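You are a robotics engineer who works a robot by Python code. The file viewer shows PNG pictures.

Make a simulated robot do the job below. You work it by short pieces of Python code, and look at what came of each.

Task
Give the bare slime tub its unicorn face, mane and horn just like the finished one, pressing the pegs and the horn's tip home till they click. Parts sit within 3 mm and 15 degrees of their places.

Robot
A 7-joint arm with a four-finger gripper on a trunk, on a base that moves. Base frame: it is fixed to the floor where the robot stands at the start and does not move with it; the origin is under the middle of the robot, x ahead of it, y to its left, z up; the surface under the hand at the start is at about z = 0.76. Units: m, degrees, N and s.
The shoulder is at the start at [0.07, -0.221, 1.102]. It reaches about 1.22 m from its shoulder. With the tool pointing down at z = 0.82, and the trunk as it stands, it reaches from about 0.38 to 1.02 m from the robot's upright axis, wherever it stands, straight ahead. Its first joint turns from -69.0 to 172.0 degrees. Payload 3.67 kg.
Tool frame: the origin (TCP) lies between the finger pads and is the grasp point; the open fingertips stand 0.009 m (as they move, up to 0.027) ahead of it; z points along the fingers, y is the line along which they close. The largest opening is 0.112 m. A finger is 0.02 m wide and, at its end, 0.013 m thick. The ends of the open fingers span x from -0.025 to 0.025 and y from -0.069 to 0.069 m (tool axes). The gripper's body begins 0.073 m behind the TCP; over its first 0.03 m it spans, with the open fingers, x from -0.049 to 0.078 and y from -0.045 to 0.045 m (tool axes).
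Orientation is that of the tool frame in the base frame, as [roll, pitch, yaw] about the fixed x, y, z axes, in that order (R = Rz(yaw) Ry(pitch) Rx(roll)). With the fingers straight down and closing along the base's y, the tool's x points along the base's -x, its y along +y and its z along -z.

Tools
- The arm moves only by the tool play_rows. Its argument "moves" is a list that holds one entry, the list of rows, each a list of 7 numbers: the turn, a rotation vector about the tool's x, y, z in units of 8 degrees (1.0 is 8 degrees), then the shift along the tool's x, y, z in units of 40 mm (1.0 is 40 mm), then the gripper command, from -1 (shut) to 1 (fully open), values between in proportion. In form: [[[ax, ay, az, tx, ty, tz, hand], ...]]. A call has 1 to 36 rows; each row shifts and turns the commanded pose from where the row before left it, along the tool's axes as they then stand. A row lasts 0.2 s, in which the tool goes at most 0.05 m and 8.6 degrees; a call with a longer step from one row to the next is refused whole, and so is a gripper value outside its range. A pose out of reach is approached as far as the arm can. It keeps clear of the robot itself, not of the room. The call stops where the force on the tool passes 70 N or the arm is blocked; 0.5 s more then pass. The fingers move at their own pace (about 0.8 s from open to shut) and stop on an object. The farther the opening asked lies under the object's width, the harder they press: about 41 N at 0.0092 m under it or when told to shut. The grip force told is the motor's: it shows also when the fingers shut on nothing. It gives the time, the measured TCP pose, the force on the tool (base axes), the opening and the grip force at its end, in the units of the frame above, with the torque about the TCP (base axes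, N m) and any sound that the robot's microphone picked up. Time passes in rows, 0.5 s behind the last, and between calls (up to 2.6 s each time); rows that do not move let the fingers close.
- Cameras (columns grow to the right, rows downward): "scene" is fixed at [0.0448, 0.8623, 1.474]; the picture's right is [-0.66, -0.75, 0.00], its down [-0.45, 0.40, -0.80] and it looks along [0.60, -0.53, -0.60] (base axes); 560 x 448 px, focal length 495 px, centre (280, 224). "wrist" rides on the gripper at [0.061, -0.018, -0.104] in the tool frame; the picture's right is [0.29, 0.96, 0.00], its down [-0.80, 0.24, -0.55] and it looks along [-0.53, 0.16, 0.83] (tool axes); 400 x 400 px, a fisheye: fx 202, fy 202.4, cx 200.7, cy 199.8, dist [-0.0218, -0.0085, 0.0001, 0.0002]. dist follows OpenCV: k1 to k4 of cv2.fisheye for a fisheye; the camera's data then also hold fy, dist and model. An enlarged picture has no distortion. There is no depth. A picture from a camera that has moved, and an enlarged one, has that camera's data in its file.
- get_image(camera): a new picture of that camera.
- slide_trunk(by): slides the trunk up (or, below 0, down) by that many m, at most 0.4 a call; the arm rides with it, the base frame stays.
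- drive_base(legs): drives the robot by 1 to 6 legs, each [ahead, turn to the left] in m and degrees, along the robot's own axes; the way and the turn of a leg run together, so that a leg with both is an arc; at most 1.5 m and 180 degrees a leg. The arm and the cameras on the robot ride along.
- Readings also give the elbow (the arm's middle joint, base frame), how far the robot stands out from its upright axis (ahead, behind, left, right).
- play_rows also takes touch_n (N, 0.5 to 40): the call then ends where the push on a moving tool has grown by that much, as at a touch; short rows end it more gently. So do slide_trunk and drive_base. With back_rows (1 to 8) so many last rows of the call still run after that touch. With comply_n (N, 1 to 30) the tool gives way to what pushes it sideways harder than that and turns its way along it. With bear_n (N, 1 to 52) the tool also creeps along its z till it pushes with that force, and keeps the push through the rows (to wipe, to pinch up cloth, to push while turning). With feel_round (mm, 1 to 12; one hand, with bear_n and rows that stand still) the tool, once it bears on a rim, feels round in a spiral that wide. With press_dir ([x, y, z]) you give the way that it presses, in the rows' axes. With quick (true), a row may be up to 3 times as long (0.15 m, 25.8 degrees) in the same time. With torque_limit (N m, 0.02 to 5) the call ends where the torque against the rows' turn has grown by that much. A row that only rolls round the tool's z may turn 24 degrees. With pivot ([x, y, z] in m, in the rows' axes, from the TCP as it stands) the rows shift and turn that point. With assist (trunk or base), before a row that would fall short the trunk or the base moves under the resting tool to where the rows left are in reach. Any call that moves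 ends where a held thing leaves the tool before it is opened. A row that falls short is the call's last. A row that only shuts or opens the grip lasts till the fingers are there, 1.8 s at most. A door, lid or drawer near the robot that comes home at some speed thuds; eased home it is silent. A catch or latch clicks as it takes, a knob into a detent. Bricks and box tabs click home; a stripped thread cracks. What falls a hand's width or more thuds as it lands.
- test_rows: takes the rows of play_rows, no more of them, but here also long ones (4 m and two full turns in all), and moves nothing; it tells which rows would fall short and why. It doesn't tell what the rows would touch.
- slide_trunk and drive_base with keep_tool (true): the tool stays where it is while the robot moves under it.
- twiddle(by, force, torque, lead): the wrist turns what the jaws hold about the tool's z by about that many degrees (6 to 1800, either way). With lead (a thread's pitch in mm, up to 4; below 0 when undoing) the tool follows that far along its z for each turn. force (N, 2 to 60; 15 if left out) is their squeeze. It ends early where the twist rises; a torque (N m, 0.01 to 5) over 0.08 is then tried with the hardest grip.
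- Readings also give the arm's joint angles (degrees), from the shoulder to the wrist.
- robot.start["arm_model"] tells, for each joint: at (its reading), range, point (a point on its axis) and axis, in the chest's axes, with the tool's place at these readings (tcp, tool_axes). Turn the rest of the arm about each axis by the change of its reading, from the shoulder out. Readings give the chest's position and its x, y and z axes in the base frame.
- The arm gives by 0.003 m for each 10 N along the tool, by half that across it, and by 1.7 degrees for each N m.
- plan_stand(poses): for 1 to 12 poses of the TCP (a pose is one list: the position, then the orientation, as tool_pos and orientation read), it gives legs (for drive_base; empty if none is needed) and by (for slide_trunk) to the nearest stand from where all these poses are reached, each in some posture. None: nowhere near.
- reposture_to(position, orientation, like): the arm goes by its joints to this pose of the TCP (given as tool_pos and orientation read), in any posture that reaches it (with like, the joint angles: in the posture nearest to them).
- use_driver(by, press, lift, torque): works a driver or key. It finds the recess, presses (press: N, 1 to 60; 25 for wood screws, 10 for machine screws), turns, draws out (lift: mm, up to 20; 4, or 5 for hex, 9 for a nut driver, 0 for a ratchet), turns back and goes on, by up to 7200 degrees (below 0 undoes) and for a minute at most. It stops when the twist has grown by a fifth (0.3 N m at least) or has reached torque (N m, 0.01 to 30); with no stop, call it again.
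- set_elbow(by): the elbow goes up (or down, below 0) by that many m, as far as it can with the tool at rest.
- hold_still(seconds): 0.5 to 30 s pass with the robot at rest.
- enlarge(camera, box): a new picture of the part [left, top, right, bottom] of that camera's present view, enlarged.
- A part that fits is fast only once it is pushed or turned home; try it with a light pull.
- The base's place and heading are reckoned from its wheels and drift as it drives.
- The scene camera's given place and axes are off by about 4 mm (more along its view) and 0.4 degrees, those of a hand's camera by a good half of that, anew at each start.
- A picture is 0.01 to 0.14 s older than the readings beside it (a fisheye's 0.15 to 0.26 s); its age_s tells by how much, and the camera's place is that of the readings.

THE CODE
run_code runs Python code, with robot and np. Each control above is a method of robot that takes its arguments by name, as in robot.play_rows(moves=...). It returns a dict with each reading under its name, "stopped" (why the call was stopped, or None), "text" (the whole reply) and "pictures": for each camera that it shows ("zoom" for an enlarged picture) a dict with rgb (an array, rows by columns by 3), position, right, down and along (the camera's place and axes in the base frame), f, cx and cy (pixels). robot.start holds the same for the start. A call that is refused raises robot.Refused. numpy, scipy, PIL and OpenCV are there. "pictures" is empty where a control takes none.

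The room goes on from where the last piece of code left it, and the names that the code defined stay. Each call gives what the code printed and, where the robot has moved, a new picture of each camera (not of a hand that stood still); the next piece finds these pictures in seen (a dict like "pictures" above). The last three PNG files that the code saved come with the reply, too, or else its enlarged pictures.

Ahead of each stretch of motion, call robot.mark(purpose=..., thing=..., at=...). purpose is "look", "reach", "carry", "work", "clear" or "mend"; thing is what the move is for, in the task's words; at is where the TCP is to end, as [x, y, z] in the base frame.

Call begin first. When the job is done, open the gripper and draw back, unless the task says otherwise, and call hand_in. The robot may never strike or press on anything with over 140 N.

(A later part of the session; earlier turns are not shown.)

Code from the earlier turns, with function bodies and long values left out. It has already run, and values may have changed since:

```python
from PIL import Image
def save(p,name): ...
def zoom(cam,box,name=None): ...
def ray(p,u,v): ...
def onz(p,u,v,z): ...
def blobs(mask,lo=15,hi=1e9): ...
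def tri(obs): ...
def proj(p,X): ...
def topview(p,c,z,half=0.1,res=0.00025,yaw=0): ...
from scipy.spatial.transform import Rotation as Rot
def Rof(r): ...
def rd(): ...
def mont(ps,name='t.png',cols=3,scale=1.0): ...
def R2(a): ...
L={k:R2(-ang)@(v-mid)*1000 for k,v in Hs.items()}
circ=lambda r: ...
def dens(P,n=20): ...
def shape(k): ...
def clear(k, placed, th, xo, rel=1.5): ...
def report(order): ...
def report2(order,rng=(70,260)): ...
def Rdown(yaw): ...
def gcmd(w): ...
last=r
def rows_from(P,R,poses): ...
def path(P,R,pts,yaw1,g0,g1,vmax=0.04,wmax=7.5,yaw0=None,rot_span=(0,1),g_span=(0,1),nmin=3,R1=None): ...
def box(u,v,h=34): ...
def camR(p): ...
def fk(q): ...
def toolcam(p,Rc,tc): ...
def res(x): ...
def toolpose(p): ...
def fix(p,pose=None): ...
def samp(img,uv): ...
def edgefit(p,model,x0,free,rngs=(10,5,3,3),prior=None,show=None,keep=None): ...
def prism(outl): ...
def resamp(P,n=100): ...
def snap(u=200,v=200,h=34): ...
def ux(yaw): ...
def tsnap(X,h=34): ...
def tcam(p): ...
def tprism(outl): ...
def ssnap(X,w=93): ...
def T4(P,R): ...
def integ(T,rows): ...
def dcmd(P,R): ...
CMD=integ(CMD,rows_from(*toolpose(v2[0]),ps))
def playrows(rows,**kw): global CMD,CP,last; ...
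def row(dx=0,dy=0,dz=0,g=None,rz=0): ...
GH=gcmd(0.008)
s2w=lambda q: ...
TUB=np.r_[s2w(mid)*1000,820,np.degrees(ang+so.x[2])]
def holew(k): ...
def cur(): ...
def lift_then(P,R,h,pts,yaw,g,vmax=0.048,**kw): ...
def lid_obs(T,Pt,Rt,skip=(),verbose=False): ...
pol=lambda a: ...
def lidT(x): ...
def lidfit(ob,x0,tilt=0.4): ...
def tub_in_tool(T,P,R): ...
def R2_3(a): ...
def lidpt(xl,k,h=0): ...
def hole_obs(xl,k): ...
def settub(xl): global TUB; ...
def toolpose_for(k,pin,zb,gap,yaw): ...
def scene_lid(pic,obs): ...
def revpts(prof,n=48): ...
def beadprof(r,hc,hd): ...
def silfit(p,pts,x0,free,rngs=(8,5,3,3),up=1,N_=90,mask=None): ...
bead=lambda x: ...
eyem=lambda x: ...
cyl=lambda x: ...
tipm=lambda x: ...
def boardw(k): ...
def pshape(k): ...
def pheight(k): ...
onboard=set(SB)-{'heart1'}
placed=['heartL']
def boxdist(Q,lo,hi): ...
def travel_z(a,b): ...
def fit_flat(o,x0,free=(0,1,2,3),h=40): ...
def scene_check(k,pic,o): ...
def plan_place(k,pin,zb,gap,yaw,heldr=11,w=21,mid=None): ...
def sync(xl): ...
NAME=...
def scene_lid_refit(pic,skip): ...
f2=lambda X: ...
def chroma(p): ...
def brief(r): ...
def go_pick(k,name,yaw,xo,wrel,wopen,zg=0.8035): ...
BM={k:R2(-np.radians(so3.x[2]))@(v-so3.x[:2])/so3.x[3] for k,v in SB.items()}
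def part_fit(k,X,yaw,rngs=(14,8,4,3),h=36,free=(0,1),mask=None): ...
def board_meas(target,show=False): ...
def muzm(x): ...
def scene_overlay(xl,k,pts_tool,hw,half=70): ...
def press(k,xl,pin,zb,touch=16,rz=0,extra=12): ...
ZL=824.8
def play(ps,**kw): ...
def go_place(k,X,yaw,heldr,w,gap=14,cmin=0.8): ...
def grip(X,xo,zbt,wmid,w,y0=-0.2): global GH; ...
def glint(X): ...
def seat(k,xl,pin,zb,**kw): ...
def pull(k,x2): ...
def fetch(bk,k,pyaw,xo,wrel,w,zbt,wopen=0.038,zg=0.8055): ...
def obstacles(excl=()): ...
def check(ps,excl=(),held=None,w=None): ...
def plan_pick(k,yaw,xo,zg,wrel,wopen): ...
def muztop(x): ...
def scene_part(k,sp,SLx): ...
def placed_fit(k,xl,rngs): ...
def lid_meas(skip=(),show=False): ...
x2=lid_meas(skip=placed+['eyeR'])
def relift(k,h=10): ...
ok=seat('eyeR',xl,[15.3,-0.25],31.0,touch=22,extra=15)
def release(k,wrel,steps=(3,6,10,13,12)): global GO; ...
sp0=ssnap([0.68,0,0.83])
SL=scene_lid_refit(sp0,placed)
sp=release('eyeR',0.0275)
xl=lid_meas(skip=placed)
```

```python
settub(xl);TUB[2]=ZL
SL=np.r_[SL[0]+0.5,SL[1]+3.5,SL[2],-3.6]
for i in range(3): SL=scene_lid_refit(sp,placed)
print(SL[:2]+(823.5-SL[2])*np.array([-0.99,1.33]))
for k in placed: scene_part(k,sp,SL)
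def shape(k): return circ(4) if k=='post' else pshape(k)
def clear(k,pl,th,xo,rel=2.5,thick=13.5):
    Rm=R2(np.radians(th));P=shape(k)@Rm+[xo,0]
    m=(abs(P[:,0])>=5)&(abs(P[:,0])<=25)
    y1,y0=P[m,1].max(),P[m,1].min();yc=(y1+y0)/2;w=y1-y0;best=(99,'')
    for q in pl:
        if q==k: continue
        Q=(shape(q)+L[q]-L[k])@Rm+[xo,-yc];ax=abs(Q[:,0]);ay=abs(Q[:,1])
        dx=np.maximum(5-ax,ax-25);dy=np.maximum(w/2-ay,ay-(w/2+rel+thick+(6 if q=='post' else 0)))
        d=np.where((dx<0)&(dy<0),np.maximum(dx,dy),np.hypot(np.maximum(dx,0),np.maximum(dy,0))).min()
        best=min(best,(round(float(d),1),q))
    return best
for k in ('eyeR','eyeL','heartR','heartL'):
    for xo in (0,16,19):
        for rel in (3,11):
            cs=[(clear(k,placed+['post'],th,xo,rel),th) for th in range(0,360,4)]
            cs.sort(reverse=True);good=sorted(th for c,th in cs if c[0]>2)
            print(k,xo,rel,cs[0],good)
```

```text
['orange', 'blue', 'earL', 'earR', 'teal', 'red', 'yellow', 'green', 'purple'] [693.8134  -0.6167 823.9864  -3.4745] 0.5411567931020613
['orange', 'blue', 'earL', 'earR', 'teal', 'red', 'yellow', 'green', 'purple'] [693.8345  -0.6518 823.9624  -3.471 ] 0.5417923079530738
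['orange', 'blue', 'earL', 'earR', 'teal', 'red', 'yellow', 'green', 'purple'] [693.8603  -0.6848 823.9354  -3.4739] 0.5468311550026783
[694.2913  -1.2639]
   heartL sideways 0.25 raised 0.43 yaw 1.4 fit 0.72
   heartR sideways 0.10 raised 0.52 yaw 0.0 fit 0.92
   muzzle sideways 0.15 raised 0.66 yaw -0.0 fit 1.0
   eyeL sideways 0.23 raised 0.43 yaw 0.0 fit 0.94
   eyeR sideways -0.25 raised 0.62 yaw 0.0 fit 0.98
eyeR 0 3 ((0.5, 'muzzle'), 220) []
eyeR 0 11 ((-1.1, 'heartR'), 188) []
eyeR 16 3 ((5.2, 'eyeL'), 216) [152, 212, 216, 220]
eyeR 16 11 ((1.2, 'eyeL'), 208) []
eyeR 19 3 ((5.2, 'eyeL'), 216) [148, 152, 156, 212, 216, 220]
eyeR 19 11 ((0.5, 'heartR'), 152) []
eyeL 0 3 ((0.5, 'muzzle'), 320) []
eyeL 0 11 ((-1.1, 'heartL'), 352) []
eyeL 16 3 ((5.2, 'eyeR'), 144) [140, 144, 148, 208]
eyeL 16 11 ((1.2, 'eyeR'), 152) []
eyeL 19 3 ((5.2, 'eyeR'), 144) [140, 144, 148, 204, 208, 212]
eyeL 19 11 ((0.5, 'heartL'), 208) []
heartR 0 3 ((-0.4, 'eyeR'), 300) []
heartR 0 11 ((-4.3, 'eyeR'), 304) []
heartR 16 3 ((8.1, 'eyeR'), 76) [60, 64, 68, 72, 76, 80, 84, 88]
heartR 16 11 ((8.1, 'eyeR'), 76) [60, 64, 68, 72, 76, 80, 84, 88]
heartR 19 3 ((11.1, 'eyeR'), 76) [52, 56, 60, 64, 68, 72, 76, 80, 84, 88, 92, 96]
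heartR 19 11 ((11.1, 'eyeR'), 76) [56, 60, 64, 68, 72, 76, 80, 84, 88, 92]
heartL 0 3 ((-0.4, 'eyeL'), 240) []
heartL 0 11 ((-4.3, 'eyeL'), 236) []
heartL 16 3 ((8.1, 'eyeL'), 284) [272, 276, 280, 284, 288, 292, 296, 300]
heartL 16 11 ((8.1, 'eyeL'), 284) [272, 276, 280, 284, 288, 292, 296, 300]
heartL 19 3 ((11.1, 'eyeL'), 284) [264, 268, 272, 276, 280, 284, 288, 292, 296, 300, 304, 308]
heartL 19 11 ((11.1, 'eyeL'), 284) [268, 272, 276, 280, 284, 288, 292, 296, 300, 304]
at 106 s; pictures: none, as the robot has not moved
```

```python
def play(ps,**kw): playrows(rows_from(*cur(),list(ps)),**kw)
def tip_press(k,yaw,htop,touch=22,zvia=None,xo=15):
    global GH
    GH=-1.0;P,R=cur();g0=GO
    tgt=toolpose_for(k,np.array([xo,0.]),27.0,htop+5,yaw)
    pts=([[P[0],P[1],zvia],[tgt[0],tgt[1],zvia]] if zvia else [[tgt[0],tgt[1],(P[2]+tgt[2])/2]])+[tgt]
    ps=path(P,R,pts,yaw,-1,-1,vmax=0.025,rot_span=(0.2,0.7) if zvia else (0,0.5));assert check(ps,excl=(k,),w=0.1)>1.5
    robot.mark(purpose='mend',thing=NAME[k],at=(tgt-[0,0,0.005]).tolist())
    play(ps)
    xl=lid_meas(skip=placed);h=lidpt(xl,k,htop);sync(xl);print('   top in tool',h.round(2));d=h[2]-27
    playrows([row(h[0]-xo,h[1],1.5,GH)]+[row(dz=(d+14-1.5)/9,g=GH)]*9,touch_n=touch)
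    x2=lid_meas(skip=placed);print('   top in tool',lidpt(x2,k,htop).round(2));CMD[2,3]=(ZL+lidpt(x2,k)[2]-0.5)/1000;settub(x2);TUB[2]=ZL
tip_press('eyeR',163,12.3)
save(ssnap([0.68,0,0.83]),'t.png')
```

```text
clearance {'t_heartR': 11.1, 'post': 17.1, 't_muzzle': 23.8, 't_eyeL': 28.5, 't_heartL': 52.2}
t 107.1 pos [0.7061, -0.0235, 0.8706] ori [-179.7, 0.1, 163.1] F [0.8, 0.6, -0.2] open 0.0 grip 33.8 stop 
   cam-pose [704.7 -24.  869.9] [-179.81   -0.03  163.06] actual-cmd [-1.7  -1.08  0.81] [-0.17  0.08  0.06]
   lid {'earL': 0.01, 'teal': 0.05, 'yellow': 0.06, 'green': 0.01, 'purple': 0.08, 'heartL': 0.15, 'muzzle': 0.1, 'eyeL': 0.5} [  9.18  28.74  45.2  166.43  -0.31  -0.06] shift [-0.48 -0.32  0.9  -0.01 -0.31 -0.06]
   top in tool [14.53 -0.39 33.06]
t 109.5 pos [0.7076, -0.0237, 0.8651] ori [-179.4, -0.2, 163.2] F [0.3, -1.7, 5.0] open 0.0 grip 33.5 stop stopped in row 9: the force on the tool changed by as much as was asked; th
    heard: snap
   cam-pose [706.2 -23.6 863.6] [-179.57   -0.17  163.14] actual-cmd [-0.61 -0.22 13.66] [-0.36  0.28  0.14]
   lid {'green': 0.01, 'purple': 0.01, 'heartL': 0.22, 'muzzle': 0.19, 'eyeL': 0.46} [ 11.18  28.83  39.6  166.59  -0.3   -0.03] shift [ 1.53 -0.3  14.47  0.15 -0.3  -0.03]
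   top in tool [16.6  -0.28 27.46]
at 109 s; pictures: scene, wrist, t.png
```

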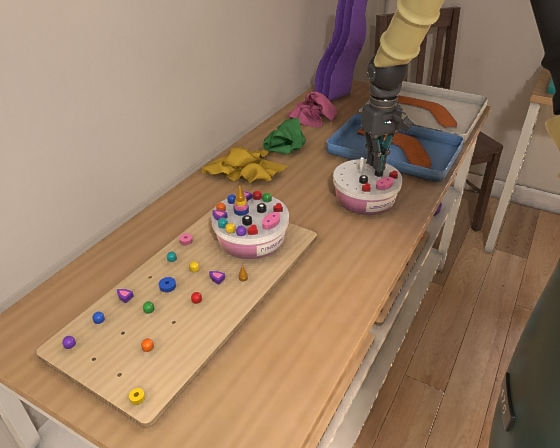

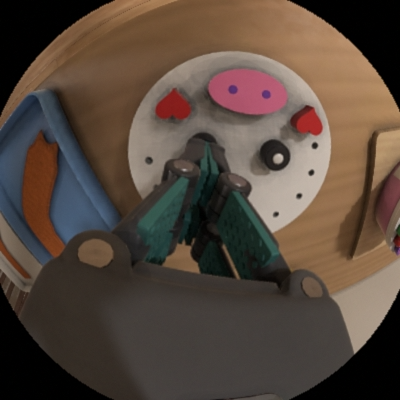

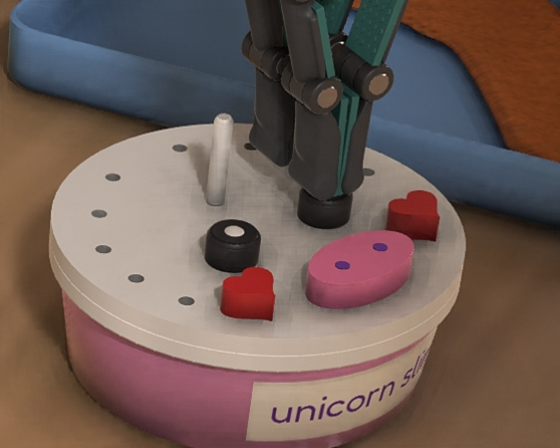

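```python
tip_press('eyeL',196,12.3,zvia=0.908)
save(ssnap([0.68,0,0.83]),'t.png')
```

```text
clearance {'t_eyeR': 0.5, 't_heartL': 10.6, 'post': 11.3, 't_heartR': 11.4, 't_muzzle': 24.4}
Traceback (most recent call last):
  File "code68", line 2, in <module>
    tip_press('eyeL',196,12.3,zvia=0.908)
    ~~~~~~~~~^^^^^^^^^^^^^^^^^^^^^^^^^^^^
  File "code67", line 8, in tip_press
    ps=path(P,R,pts,yaw,-1,-1,vmax=0.025,rot_span=(0.2,0.7) if zvia else (0,0.5));assert check(ps,excl=(k,),w=0.1)>1.5
                                                                                         ^^^^^^^^^^^^^^^^^^^^^^^^^^^^^
AssertionError
at 109 s; pictures: none, as the robot has not moved
```

```python
def tip_press(k,yaw,htop,touch=22,zvia=None,xo=15,excl=()):
    global GH
    GH=-1.0;P,R=cur()
    tgt=toolpose_for(k,np.array([xo,0.]),27.0,htop+5,yaw)
    pts=([[P[0],P[1],zvia],[tgt[0],tgt[1],zvia]] if zvia else [[tgt[0],tgt[1],(P[2]+tgt[2])/2]])+[tgt]
    ps=path(P,R,pts,yaw,-1,-1,vmax=0.025,rot_span=(0.2,0.7) if zvia else (0,0.5));assert check(ps,excl=(k,*excl),w=0.1)>1.5
    robot.mark(purpose='mend',thing=NAME[k],at=(tgt-[0,0,0.005]).tolist())
    play(ps)
    xl=lid_meas(skip=placed);h=lidpt(xl,k,htop);sync(xl);print('   top in tool',h.round(2));d=h[2]-27
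    playrows([row(h[0]-xo,h[1],1.5,GH)]+[row(dz=(d+14-1.5)/9,g=GH)]*9,touch_n=touch)
    x2=lid_meas(skip=placed);print('   top in tool',lidpt(x2,k,htop).round(2));CMD[2,3]=(ZL+lidpt(x2,k)[2]-0.5)/1000;settub(x2);TUB[2]=ZL
tip_press('eyeL',196,12.3,zvia=0.905,excl=('eyeR',))
save(ssnap([0.68,0,0.83]),'t.png')
```

```text
clearance {'post': 9.1, 't_heartL': 10.6, 't_heartR': 11.4, 't_muzzle': 24.4}
t 112.2 pos [0.7083, 0.0378, 0.8681] ori [-179.9, 0.0, -164.1] F [0.2, 1.2, 0.6] open 0.0 grip 33.7 stop 
   cam-pose [707.5  38.1 866.8] [-179.97    0.03 -164.1 ] actual-cmd [-1.15 -1.18 -2.27] [-0.02 -0.04 -0.1 ]
   lid {'blue': 0.07, 'earR': 0.02, 'red': 0.06, 'green': 0.03, 'purple': 0.03, 'heartR': 0.09, 'muzzle': 0.03, 'eyeR': 0.26} [  11.53  -29.41   44.18 -160.64   -0.15    0.12] shift [-1.21  0.05 -0.12 -0.23 -0.15  0.12]
   top in tool [13.88  0.01 31.8 ]
t 114.5 pos [0.7098, 0.039, 0.8651] ori [-179.6, -0.2, -164.0] F [0.1, -1.6, 4.3] open 0.0 grip 33.1 stop stopped in row 9: the force on the tool changed by as much as was asked; th
    heard: snap
   cam-pose [709.1  39.2 864.7] [-179.64   -0.37 -163.94] actual-cmd [-0.66 -0.43 14.51] [-0.45  0.25  0.06]
   lid {'red': 0.04, 'green': 0.05, 'purple': 0.01, 'heartL': 0.15, 'heartR': 0.13, 'muzzle': 0.06, 'eyeR': 0.26} [  13.33  -29.54   40.13 -160.59   -0.36   -0.06] shift [ 0.68 -0.12 14.75  0.05 -0.36 -0.06]
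   top in tool [15.69 -0.16 27.65]
at 114 s; pictures: scene, wrist, t.png
```

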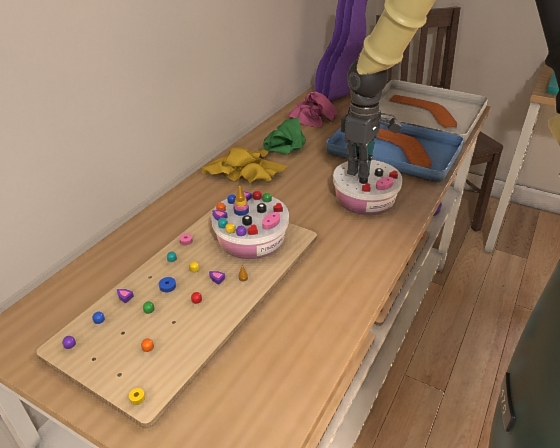

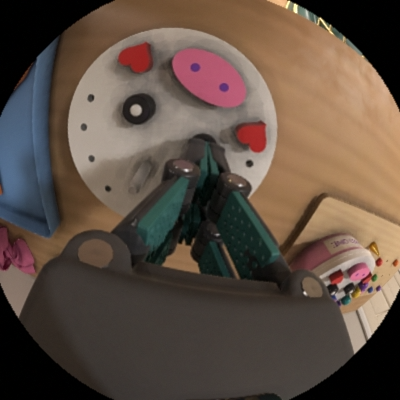

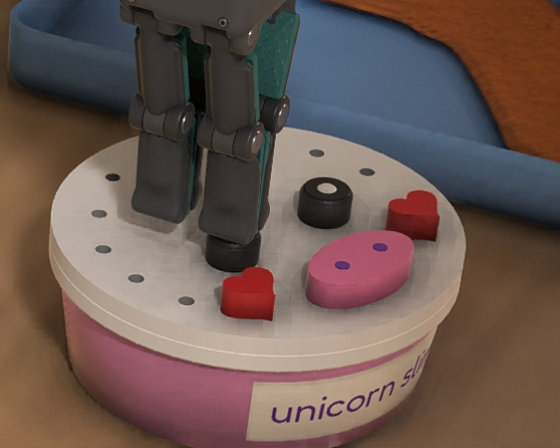

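```python
GO=-1.0
def plan_pick(k,yaw,xo,zg,wopen,excl=()):
    P,R=cur();tgt=np.r_[boardw(k)-xo/1000*ux(yaw),zg];zt=max(travel_z(P,tgt),P[2]+0.03)
    ps=path(P,R,[[P[0],P[1],zt],[tgt[0],tgt[1],zt],tgt],yaw,GO,GO,vmax=0.048,rot_span=(0.12,0.8))
    n=len(ps);ps=[(p,r_,GO if i<n*0.4 else gcmd(wopen)) for i,(p,r_,g) in enumerate(ps)]
    print('rows',len(ps),'zt',zt,robot.test_rows(moves=[rows_from(P,R,ps)])['text'])
    return ps,tgt,check(ps,excl=(k,*excl))
def fetch(bk,k,pyaw,xo,w,zbt,wopen=0.038,zg=0.8055,excl=()):
    ps,tgt,c=plan_pick(bk,pyaw,xo,zg,wopen,excl);assert c>2
    robot.mark(purpose='reach',thing=NAME[k],at=tgt.tolist());play(ps)
    assert 'heard' not in last['text']
    X,xb=board_meas(bk)
    assert abs(X[0]-xo)<5 and abs(X[1])<5 and 28<X[2]<40
    grip(X,xo,zbt,w/1000+0.010,w/1000)
    X,xb=board_meas(bk);Xm=lidT(xb)[:3,:3]@np.r_[BM[bk],0]+xb[:3]
    return X,Xm
def plan_place(k,pin,zb,gap,yaw,heldr=11,w=21):
    P,R=cur();tgt=toolpose_for(k,pin,zb,gap,yaw);zt=travel_z(P,tgt)+0.005
    up=[(P+[0,0,0.004],R,GH),(P+[0,0,0.012],R,GH)];t2=tgt+[0,0,0.007]
    ps=up+path(up[-1][0],R,[[P[0],P[1],zt],[tgt[0],tgt[1],zt],t2],yaw,GH,GH,vmax=0.048,rot_span=(0.15,0.8))
    ps+=[(tgt+[0,0,0.0025],Rdown(yaw),GH),(tgt,Rdown(yaw),GH)]
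    print('rows',len(ps),'zt',zt,robot.test_rows(moves=[rows_from(P,R,ps)])['text'])
    return ps,tgt,check(ps,held=(pin[0],heldr),w=w)
def inhand(bk,X,yaw=180):
    had=bk in onboard;onboard.add(bk)
    X2,fr,im,p,h=part_fit(bk,X,yaw,rngs=(8,4,3),h=28)
    if not had: onboard.discard(bk)
    print('   in hand',X2.round(2),round(fr,2));return X2,im
def view(im): mont([im,Image.fromarray(ssnap([0.68,0,0.83])['rgb']).resize((1000,800),Image.LANCZOS)])
X,Xm=fetch('green','green',197,16,21,30.6,excl=('eyeL',))
onboard.discard('green')
xl=go_place('green',X,180,10.5,21,gap=12)
X2,im=inhand('green',X);view(im)
```

```text
rows 20 zt 0.975 every row is in reach
   clearance {'t_heartL': 10.0, 'b_ear2': 11.2, 'b_bring': 17.1, 'post': 19.9, 't_muzzle': 24.6}
t 118.9 pos [0.7302, 0.6268, 0.8027] ori [-179.7, -0.1, -163.0] F [-0.5, 0.5, -0.5] open 0.0381 grip 0.1 stop 
   cam-pose [729.7 626.1 801. ] [-179.82   -0.25 -163.01] actual-cmd [-1.71 -1.04 -4.52] [-0.24  0.19 -0.  ]
   board ['red', 'yellow', 'orange', 'eye2', 'eye1', 'heart2', 'ear2', 'muzzle'] res 0.13 shift [-0.87 -0.12 -3.82 -0.1  -0.27 -0.23]
   target [14.86 -0.32 31.51] 0.78 map [15.04 -0.26 31.51]
   correct [-1.14 -0.12  0.91]
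t 120.0 pos [0.7311, 0.6282, 0.8008] ori [-179.8, -0.1, -163.0] F [0.7, 0.6, -0.5] open 0.0211 grip 40.9 stop 
   cam-pose [731.8 627.1 800.7] [-179.88   -0.18 -162.89] actual-cmd [-0.79 -0.22 -3.92] [-0.17  0.13  0.11]
   board ['red', 'teal', 'yellow', 'orange', 'eye2', 'eye1', 'bring', 'heart1', 'heart2', 'ear2', 'muzzle'] res 0.12 shift [-0.81  0.7  -4.27 -0.1  -0.17 -0.13]
   target [15.57  0.21 30.38] 0.62 map [16.24  0.68 30.38]
rows 26 zt 0.98 every row is in reach
   clearance {'t_eyeR': 7.6, 'b_ear2': 7.8, 't_heartR': 24.8, 'b_bring': 25.4, 'post': 35.3}
t 125.9 pos [0.7168, -0.0617, 0.8658] ori [180.0, 0.0, 179.7] F [0.2, -1.0, -0.5] open 0.0211 grip 40.8 stop 
   cam-pose [716.  -62.7 865.9] [179.95   0.01 179.74] actual-cmd [-1.79 -2.05 -1.26] [ 0.05 -0.01 -0.26]
   lid {'earL': 0.02, 'teal': 0.06, 'yellow': 0.04, 'purple': 0.03, 'heartL': 0.21, 'heartR': 0.09, 'muzzle': 0.15, 'eyeL': 0.57, 'eyeR': 0.28} [  11.91   69.03   40.56 -176.88    0.08    0.17] shift [-0.8   0.88 -1.82 -0.29  0.08  0.17]
   hole in tool [14.42  1.08 40.46]
   in hand [15.48  0.1  30.38] 0.67
at 126 s; pictures: scene, wrist, t.png
```

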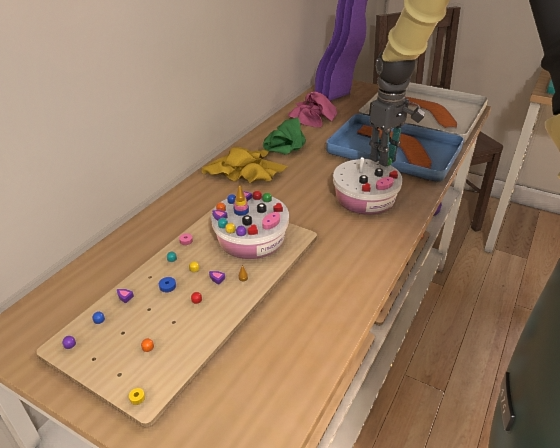

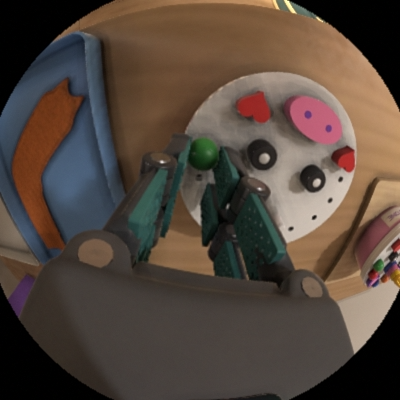

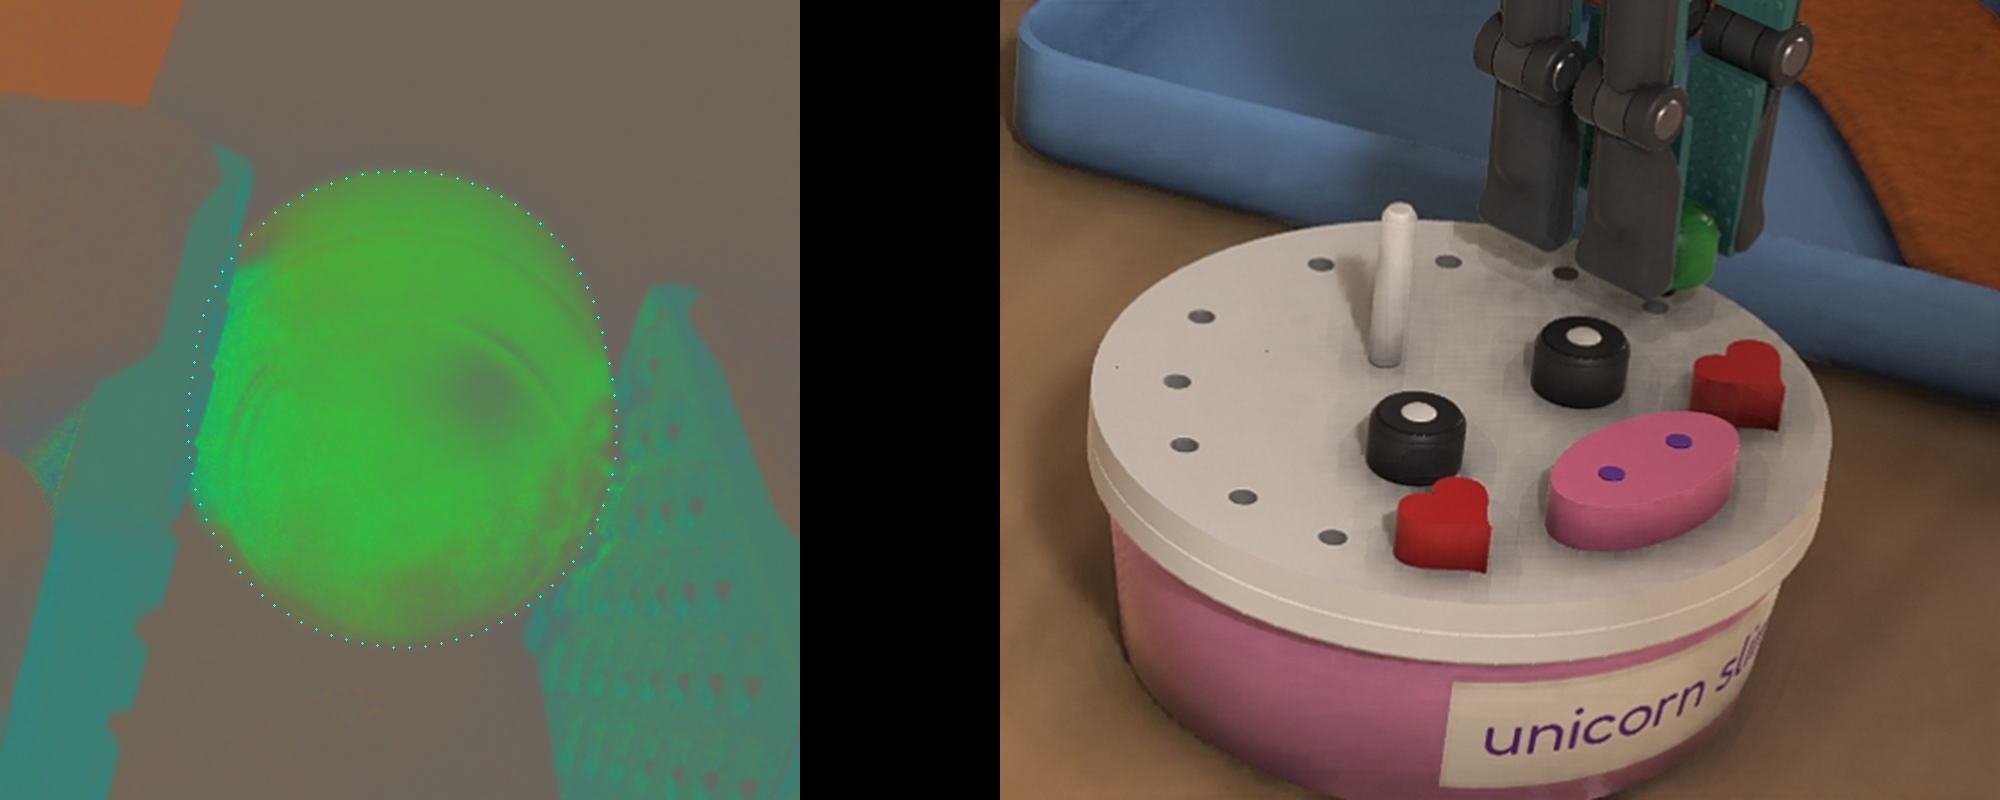

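```python
def press(k,xl,pin,zb,touch=22,rz=0,extra=15):
    sync(xl);h=lidpt(xl,k);d=h[2]-zb;dx,dy=h[:2]-pin
    P,R=cur();robot.mark(purpose='work',thing=NAME[k],at=[float(P[0]),float(P[1]),float(P[2]-d/1000)])
    if np.hypot(dx,dy)>1.1 or d>13:
        print('   line up',round(dx,2),round(dy,2),round(d-9,1))
        dz=max(d-9.5,0);n=max(1,int(np.ceil(dz/5)))
        playrows([row(dx,dy,dz/n,GH,rz)]+[row(dz=dz/n,g=GH)]*(n-1));rz=0
        xl=lid_meas(skip=placed+[k]);sync(xl);h=lidpt(xl,k);d=h[2]-zb;dx,dy=h[:2]-pin;P,R=cur()
    print('   press: shift',round(dx,2),round(dy,2),'to home',round(d,1))
    first=max(min(d-9,3),0.5);n=int(np.ceil((d-first)/3.5));m=int(np.ceil(extra/2.2))
    rows=[row(dx,dy,first,GH,rz)]+[row(dz=(d-first)/n,g=GH)]*n+[row(dz=extra/m,g=GH)]*m
    playrows(rows,touch_n=touch)
    CMD[2,3]=P[2]-d/1000
    x2=lid_meas(skip=placed+[k]);h2=lidpt(x2,k);print('   hole in tool',h2.round(2),'went',round(h[2]-h2[2],2))
    CMD[2,3]=(ZL+h2[2]-0.33*last['ft_force'][2])/1000
    return x2
def pull(k,x2):
    z0=lidpt(x2,k)[2];d=float(np.clip((last['ft_force'][2]+2.2)/2.6,1.8,2.8))
    playrows([row(dz=-d,g=GH),row(g=GH),row(g=GH)])
    x3=lid_meas(skip=placed+[k]);dz=lidpt(x3,k)[2]-z0
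    print('   PULL',round(d,2),'mm: mean force',last['mean force'],'lid moved in tool',round(dz,2))
    CMD[2,3]=(ZL+lidpt(x3,k)[2]-last['mean force'][2]*0.3)/1000;settub(x3);TUB[2]=ZL
    return last['mean force'][2],dz
ok=seat('green',xl,[15.7,-0.1],30.4);print(ok)
X2,im=inhand('green',X);view(im)
```

```text
line up -1.28 1.18 1.1
t 126.6 pos [0.7186, -0.0604, 0.8653] ori [180.0, 0.0, 179.7] F [1.3, 0.6, 0.4] open 0.0211 grip 40.8 stop 
   cam-pose [718.8 -61.8 864.9] [179.94   0.01 179.74] actual-cmd [-0.25 -2.31  0.13] [ 0.06 -0.01 -0.26]
   lid {'earL': 0.05, 'teal': 0.06, 'yellow': 0.01, 'purple': 0.06, 'heartL': 0.24, 'muzzle': 0.11, 'eyeL': 0.62, 'eyeR': 0.26} [  12.94   67.3    39.71 -176.9     0.13    0.15] shift [-0.25 -0.56 -0.29 -0.01  0.13  0.15]
   press: shift -0.26 -0.56 to home 9.2
t 129.1 pos [0.7204, -0.0609, 0.8543] ori [-179.8, -0.3, 180.0] F [-0.7, -2.8, 5.3] open 0.0211 grip 40.8 stop stopped in row 10: the force on the tool changed by as much as was asked; t
    heard: snap
   cam-pose [720.7 -61.6 854.4] [-179.85   -0.32  179.9 ] actual-cmd [ 1.34 -1.57 14.06] [-0.15  0.32 -0.1 ]
   lid {'earL': 0.03, 'teal': 0.08, 'yellow': 0.0, 'purple': 0.04, 'heartL': 0.29, 'muzzle': 0.26, 'eyeL': 0.55, 'eyeR': 0.19} [  13.78   67.76   29.49 -177.47    0.07   -0.37] shift [ 0.57 -0.1  -1.07 -0.58  0.07 -0.37]
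   hole in tool [15.59 -0.22 29.42] went 10.14
t 129.8 pos [0.7187, -0.0604, 0.856] ori [179.9, -0.1, 179.9] F [0.8, -0.8, -2.1] open 0.0211 grip 41.0 stop 
    mean force: [0.54, -1.54, -2.14]
   cam-pose [720.4 -61.  854.7] [179.92  -0.07 179.9 ] actual-cmd [ 1.08 -0.96 -0.52] [ 0.08  0.07 -0.1 ]
   lid {'earL': 0.01, 'teal': 0.07, 'yellow': 0.04, 'purple': 0.03, 'heartL': 0.31, 'muzzle': 0.17, 'eyeL': 0.56, 'eyeR': 0.24} [  13.45   67.79   29.93 -177.14    0.18    0.03] shift [ 0.25 -0.06 -0.54 -0.25  0.18  0.03]
   PULL 2.8 mm: mean force [0.54, -1.54, -2.14] lid moved in tool 0.3
True
   in hand [15.56  0.23 30.38] 0.63
at 130 s; pictures: scene, wrist, t.png
```

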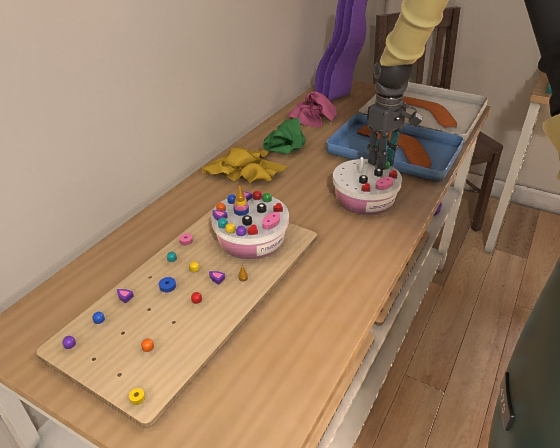

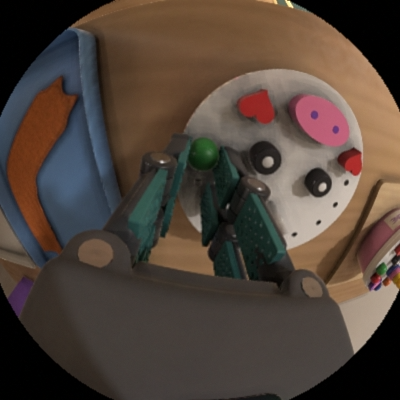

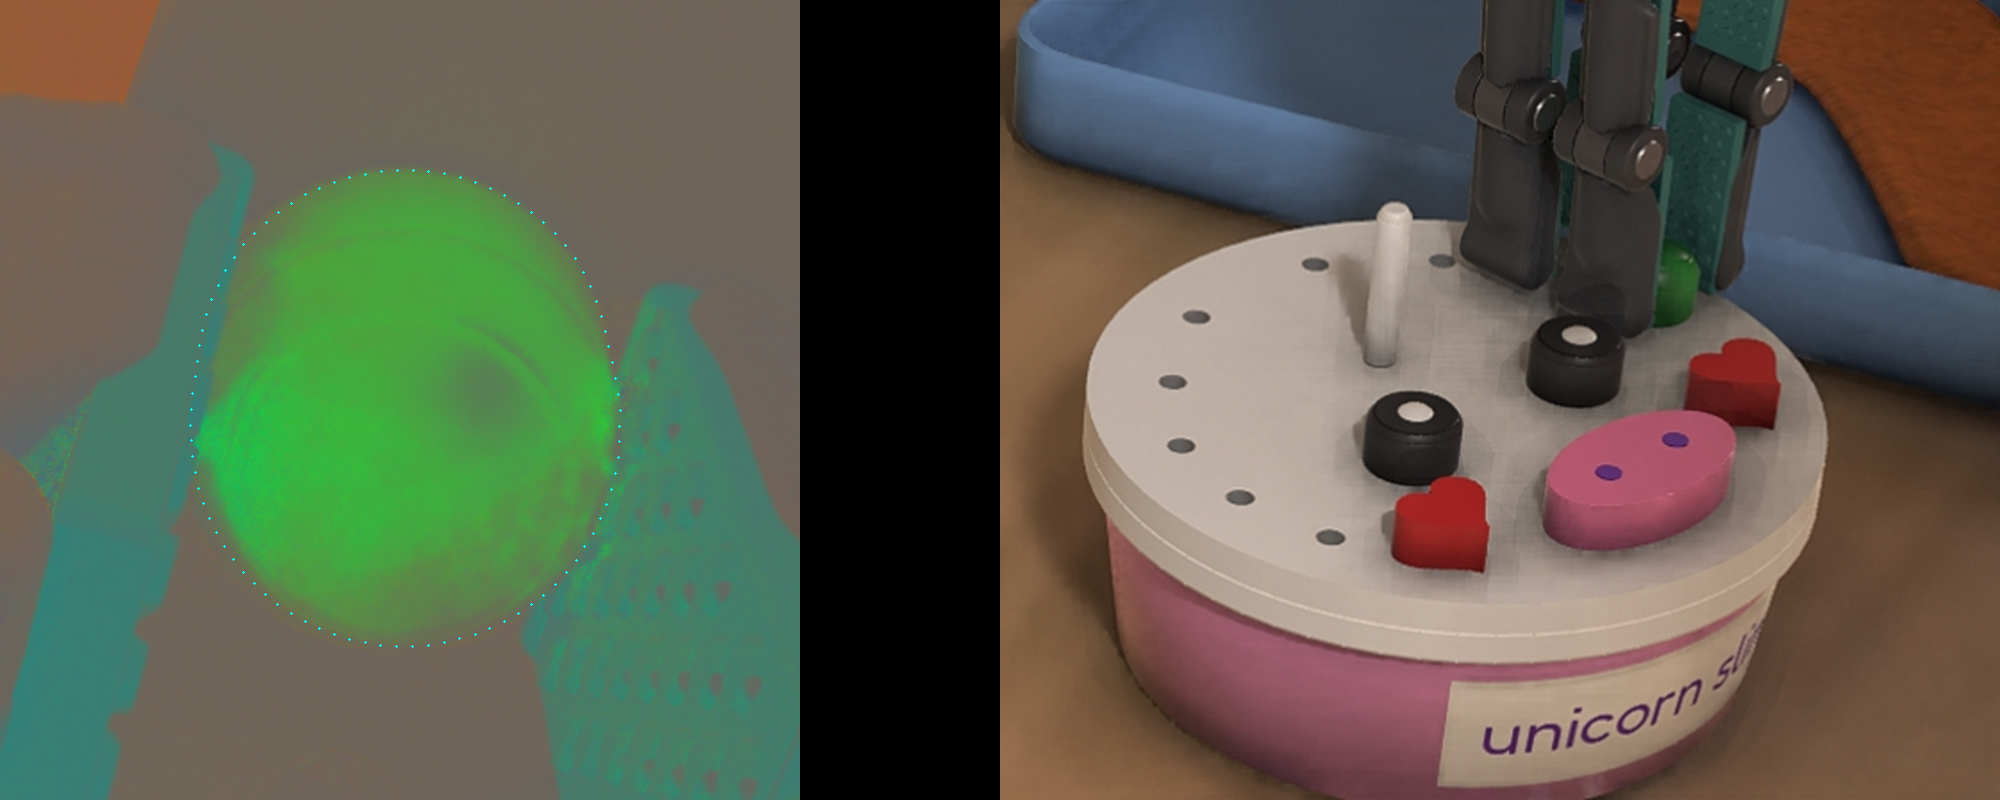

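```python
placed.append('green');GO=gcmd(0.0265)
P,R=cur();robot.mark(purpose='clear',thing=NAME['green'],at=[float(P[0]),float(P[1]),float(P[2]+0.04)])
pics=[]
for rows in ([row(g=GO)],[row(dz=-2,g=GO),row(g=GO)],[row(dz=-5,g=GO),row(g=GO)],[row(dz=-9,g=GO),row(dz=-13,g=GO),row(dz=-12,g=GO)]):
    playrows(rows);p=tsnap([10,0,20],50);s_=ssnap([0.70,-0.04,0.84]);print('   ages',p.get('age_s'),s_.get('age_s'))
    pics.append(Image.fromarray(p['rgb']).resize((448,448)));pics.append(Image.fromarray(s_['rgb']))
mont(pics,cols=4,scale=0.8)
xl=lid_meas(skip=placed)
```

```text
t 130.6 pos [0.7201, -0.0601, 0.8565] ori [179.9, -0.1, 179.9] F [0.3, -0.4, 0.0] open 0.0265 grip 0.1 stop 
    mean force: [0.19, -0.29, -0.69]
   cam-pose [718.8 -60.6 856.3] [179.88  -0.18 179.86] actual-cmd [-0.5  -0.61  1.09] [ 0.12  0.18 -0.14]
   ages 0.221 0.063
t 131.1 pos [0.7187, -0.0607, 0.8591] ori [179.9, -0.1, 179.9] F [-0.9, -0.4, -0.7] open 0.0265 grip 0.0 stop 
   cam-pose [719.4 -61.2 857.3] [179.86  -0.15 179.97] actual-cmd [ 0.11 -1.15  0.12] [ 0.14  0.15 -0.03]
   ages 0.239 0.081
t 131.9 pos [0.7181, -0.0614, 0.8631] ori [179.8, -0.1, 179.9] F [-0.1, 0.2, 1.0] open 0.0265 grip 0.0 stop 
   cam-pose [720.1 -61.6 862.3] [179.88  -0.14 179.94] actual-cmd [ 0.74 -1.63  0.13] [ 0.12  0.14 -0.06]
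   ages 0.223 0.099
t 133.0 pos [0.7189, -0.0609, 0.8978] ori [179.9, -0.1, 179.9] F [0.9, 1.2, -0.6] open 0.0265 grip 0.0 stop 
   cam-pose [717.9 -62.  896.1] [179.81  -0.18 179.82] actual-cmd [-1.39 -2.03 -0.09] [ 0.19  0.18 -0.18]
   ages 0.225 0.067
   lid {'earL': 0.01, 'teal': 0.1, 'red': 0.03, 'yellow': 0.04, 'purple': 0.05, 'heartL': 0.16, 'heartR': 0.13, 'muzzle': 0.13, 'eyeL': 0.53, 'eyeR': 0.25, 'green': 0.11} [  12.24   68.15   73.39 -177.13    0.1     0.02] shift [-1.21  0.36  2.03  0.01  0.1   0.02]
at 133 s; pictures: scene, wrist, t.png
```

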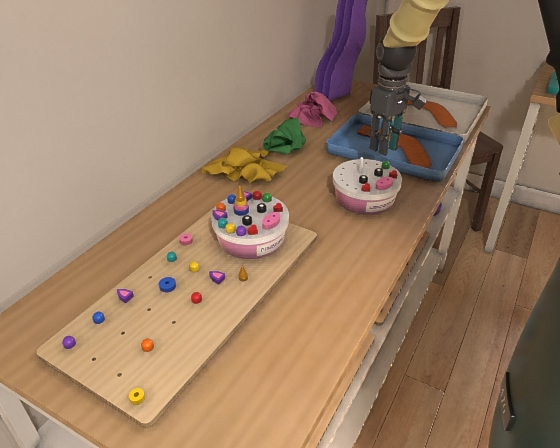

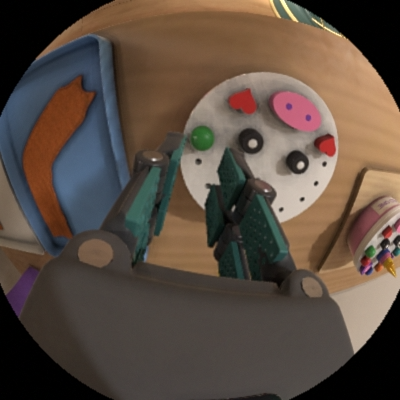

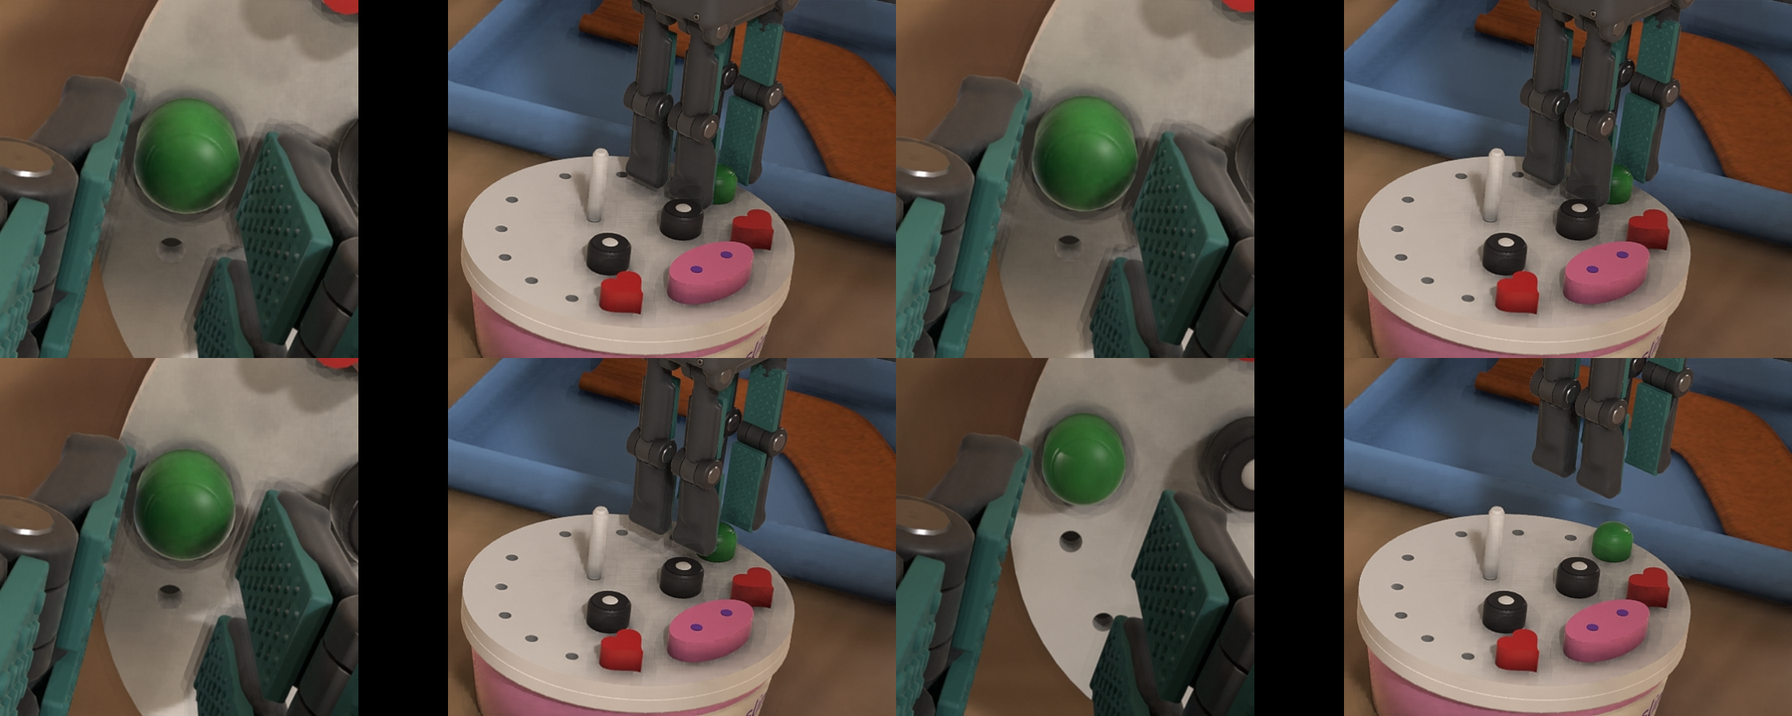

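```python
settub(xl);TUB[2]=ZL
def thick(z): return np.clip(13.3+(27-z)*0.195,13.3,21)
def fdist(q,hw):
    qa=np.c_[abs(q[:,0]),abs(q[:,1]),q[:,2]]
    d=np.c_[np.maximum(5-qa[:,0],qa[:,0]-25),np.maximum(hw-qa[:,1],qa[:,1]-hw-thick(qa[:,2])),np.maximum(-75-qa[:,2],qa[:,2]-27.3)]
    return np.where((d<0).all(1),d.max(1),np.linalg.norm(np.maximum(d,0),axis=1))
def check(ps,excl=(),held=None,w=None):
    O=obstacles(excl);P,R=cur();seq=[(P,R,ps[0][2])]+list(ps);worst={}
    for (p0,r0,g0),(p1,r1,g1) in zip(seq[:-1],seq[1:]):
        for f in (0.25,0.5,0.75,1):
            p=p0+(p1-p0)*f;r_=r0@Rot.from_rotvec(Rot.from_matrix(r0.T@r1).as_rotvec()*f).as_matrix()
            hw=(w if w else (g1+1)*56)/2
            for k,Q in O.items():
                if np.linalg.norm(Q[0,:2]-p[:2]*1000)>260: continue
                q=(Q-p*1000)@r_
                d=min(fdist(q,hw).min(),boxdist(q,[-50,-46,-200],[90,46,-73]).min())
                if held is not None:
                    dr=np.hypot(q[:,0]-held[0],q[:,1])-held[1];dz=np.maximum(q[:,2]-(held[2] if len(held)>2 else 31),10-q[:,2])
                    d=min(d,np.where((dr<0)&(dz<0),np.maximum(dr,dz),np.hypot(np.maximum(dr,0),np.maximum(dz,0))).min())
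                worst[k]=min(worst.get(k,99),d)
    print('   clearance',{k:round(float(v),1) for k,v in sorted(worst.items(),key=lambda kv:kv[1])[:5]})
    return min(worst.values())
def pts3(q):
    S_=shape(q)[::2]
    if q=='post': lv=[(1,h) for h in (0,20,40)]
    elif pheight(q)>15: lv=[(1,0),(1,8),(0.93,11.5),(0.77,14.2),(0.5,16.5)]
    else: lv=[(1,0),(1,6),(1,12.3)]
    return np.vstack([np.c_[S_*s+L[q],np.full(len(S_),h)] for s,h in lv])
def clear3(k,pl,th,xo,zb=30.5,rel=2.5):
    Rm=R2(np.radians(th));Pk=shape(k)@Rm+[xo,0];m=(abs(Pk[:,0])>=5)&(abs(Pk[:,0])<=25);hw=np.ptp(Pk[m,1])/2;best=(99,'')
    for q in pl:
        if q==k: continue
        Q=pts3(q);Q=np.c_[(Q[:,:2]-L[k])@Rm+[xo,0],zb-Q[:,2]]
        best=min(best,(round(float(min(fdist(Q,hw).min(),fdist(Q,hw+rel).min())),1),q))
    return best
def rep(order):
    pl=placed+['post']
    for k in order:
        for xo in ((12,15,17,19,20.5) if k in('orange','blue') and order[-1]==k else (15,17,19)):
            ths=[180] if k.startswith('ear') else range(60,300,2)
            cs=sorted([(clear3(k,pl,th,xo),th) for th in ths],reverse=True);good=[th for c,th in cs if c[0]>cs[0][0][0]-1]
            print(k,xo,cs[0],min(good),max(good))
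        pl.append(k)
rep(['red','earR','purple','yellow','teal','earL','blue','orange'])
```

```text
red 15 ((7.5, 'green'), 192) 188 194
red 17 ((9.2, 'green'), 192) 188 196
red 19 ((10.9, 'green'), 192) 188 196
earR 15 ((1.0, 'red'), 180) 180 180
earR 17 ((3.0, 'red'), 180) 180 180
earR 19 ((5.0, 'red'), 180) 180 180
purple 15 ((2.5, 'eyeL'), 234) 232 238
purple 17 ((4.5, 'eyeL'), 234) 232 238
purple 19 ((6.5, 'eyeL'), 234) 234 238
yellow 15 ((5.5, 'purple'), 198) 196 202
yellow 17 ((7.4, 'purple'), 198) 196 202
yellow 19 ((9.3, 'purple'), 198) 196 202
teal 15 ((7.5, 'yellow'), 168) 166 172
teal 17 ((9.2, 'yellow'), 168) 164 172
teal 19 ((10.9, 'yellow'), 168) 164 172
earL 15 ((1.0, 'teal'), 180) 180 180
earL 17 ((3.0, 'teal'), 180) 180 180
earL 19 ((5.0, 'teal'), 180) 180 180
blue 15 ((8.1, 'post'), 242) 232 256
blue 17 ((8.1, 'post'), 240) 226 242
blue 19 ((9.0, 'earR'), 224) 222 228
orange 12 ((0.4, 'earL'), 90) 90 90
orange 15 ((-0.0, 'blue'), 90) 90 90
orange 17 ((-0.0, 'blue'), 90) 90 156
orange 19 ((-0.0, 'blue'), 90) 90 162
orange 20.5 ((0.1, 'earL'), 164) 90 166
at 133 s; pictures: none, as the robot has not moved
```

```python
def go_place(k,X,yaw,heldr,w,gap=12.5,cmin=1.5):
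    ps,tgt,c=plan_place(k,X[:2],X[2],gap,yaw,heldr=heldr,w=w);assert c>cmin
    assert abs(last['opening']*1000-w)<3.5 and last['grip_force']>30
    robot.mark(purpose='carry',thing=NAME[k],at=tgt.tolist())
    play(ps);assert 'heard' not in last['text']
    xl=lid_meas(skip=placed+[k]);print('   hole in tool',lidpt(xl,k).round(2))
    return xl
def bring_bead(k,th,xo,pyaw=197,gap=12.5):
    global X,xl,X2
    X,Xm=fetch(k,k,pyaw,xo+0.3,21,30.7);onboard.discard(k)
    xl=go_place(k,X,(TUB[3]+th)%360,10.5,21,gap=gap)
    X2,im=inhand(k,X);view(im)
bring_bead('red',192,17)
```

```text
rows 20 zt 0.975 every row is in reach
   clearance {'b_bring': 18.7, 'b_ear1': 23.4, 'b_yellow': 27.9, 't_green': 28.6, 't_eyeR': 34.0}
t 137.8 pos [0.6938, 0.5439, 0.8057] ori [-179.8, 0.2, -163.1] F [0.5, 0.8, -0.4] open 0.0372 grip 0.0 stop 
   cam-pose [693.2 543.8 806.5] [-179.86    0.22 -163.16] actual-cmd [-0.47 -0.36  0.99] [-0.07 -0.25 -0.16]
   board ['red', 'orange', 'eye2', 'pring', 'tip', 'ear1', 'muzzle'] res 0.25 shift [-0.24  0.37 -0.82 -0.22 -0.16 -0.03]
   target [17.    0.29 35.08] 0.86 map [17.06  0.37 35.08]
   correct [-0.3   0.49  4.38]
t 138.5 pos [0.6946, 0.5444, 0.8028] ori [-179.8, 0.1, -163.2] F [-0.1, 0.3, 4.1] open 0.0214 grip 40.7 stop 
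   cam-pose [694.4 543.2 802.7] [-179.91    0.07 -163.13] actual-cmd [ 0.59 -1.47  1.62] [-0.07 -0.09 -0.13]
   board ['orange', 'pring', 'tip', 'ear1', 'muzzle'] res 0.23 shift [-0.19  1.03  0.46 -0.23 -0.14 -0.07]
   target [17.19  0.19 31.98] 0.63 map [17.41  0.54 31.98]
rows 24 zt 0.98 every row is in reach
   clearance {'t_green': 3.8, 'b_bring': 15.4, 't_eyeR': 18.5, 'post': 30.0, 'b_ear1': 31.8}
t 144.1 pos [0.7467, -0.0532, 0.8697] ori [179.9, -0.1, -170.8] F [-0.4, -0.1, 0.0] open 0.0214 grip 41.1 stop 
   cam-pose [745.6 -54.5 869.7] [ 179.82   -0.26 -170.76] actual-cmd [-0.76 -0.92  0.4 ] [0.14 0.28 0.11]
   lid {'earL': 0.04, 'teal': 0.06, 'yellow': 0.01, 'purple': 0.04, 'heartL': 0.27, 'heartR': 0.06, 'muzzle': 0.1, 'eyeL': 0.61, 'eyeR': 0.37} [  29.6    67.45   45.04 -167.85    0.09   -0.01] shift [ 0.6   0.29  0.56  0.15  0.09 -0.01]
   hole in tool [17.97  0.45 44.93]
   in hand [17.1   0.02 31.98] 0.68
at 144 s; pictures: scene, wrist, t.png
```

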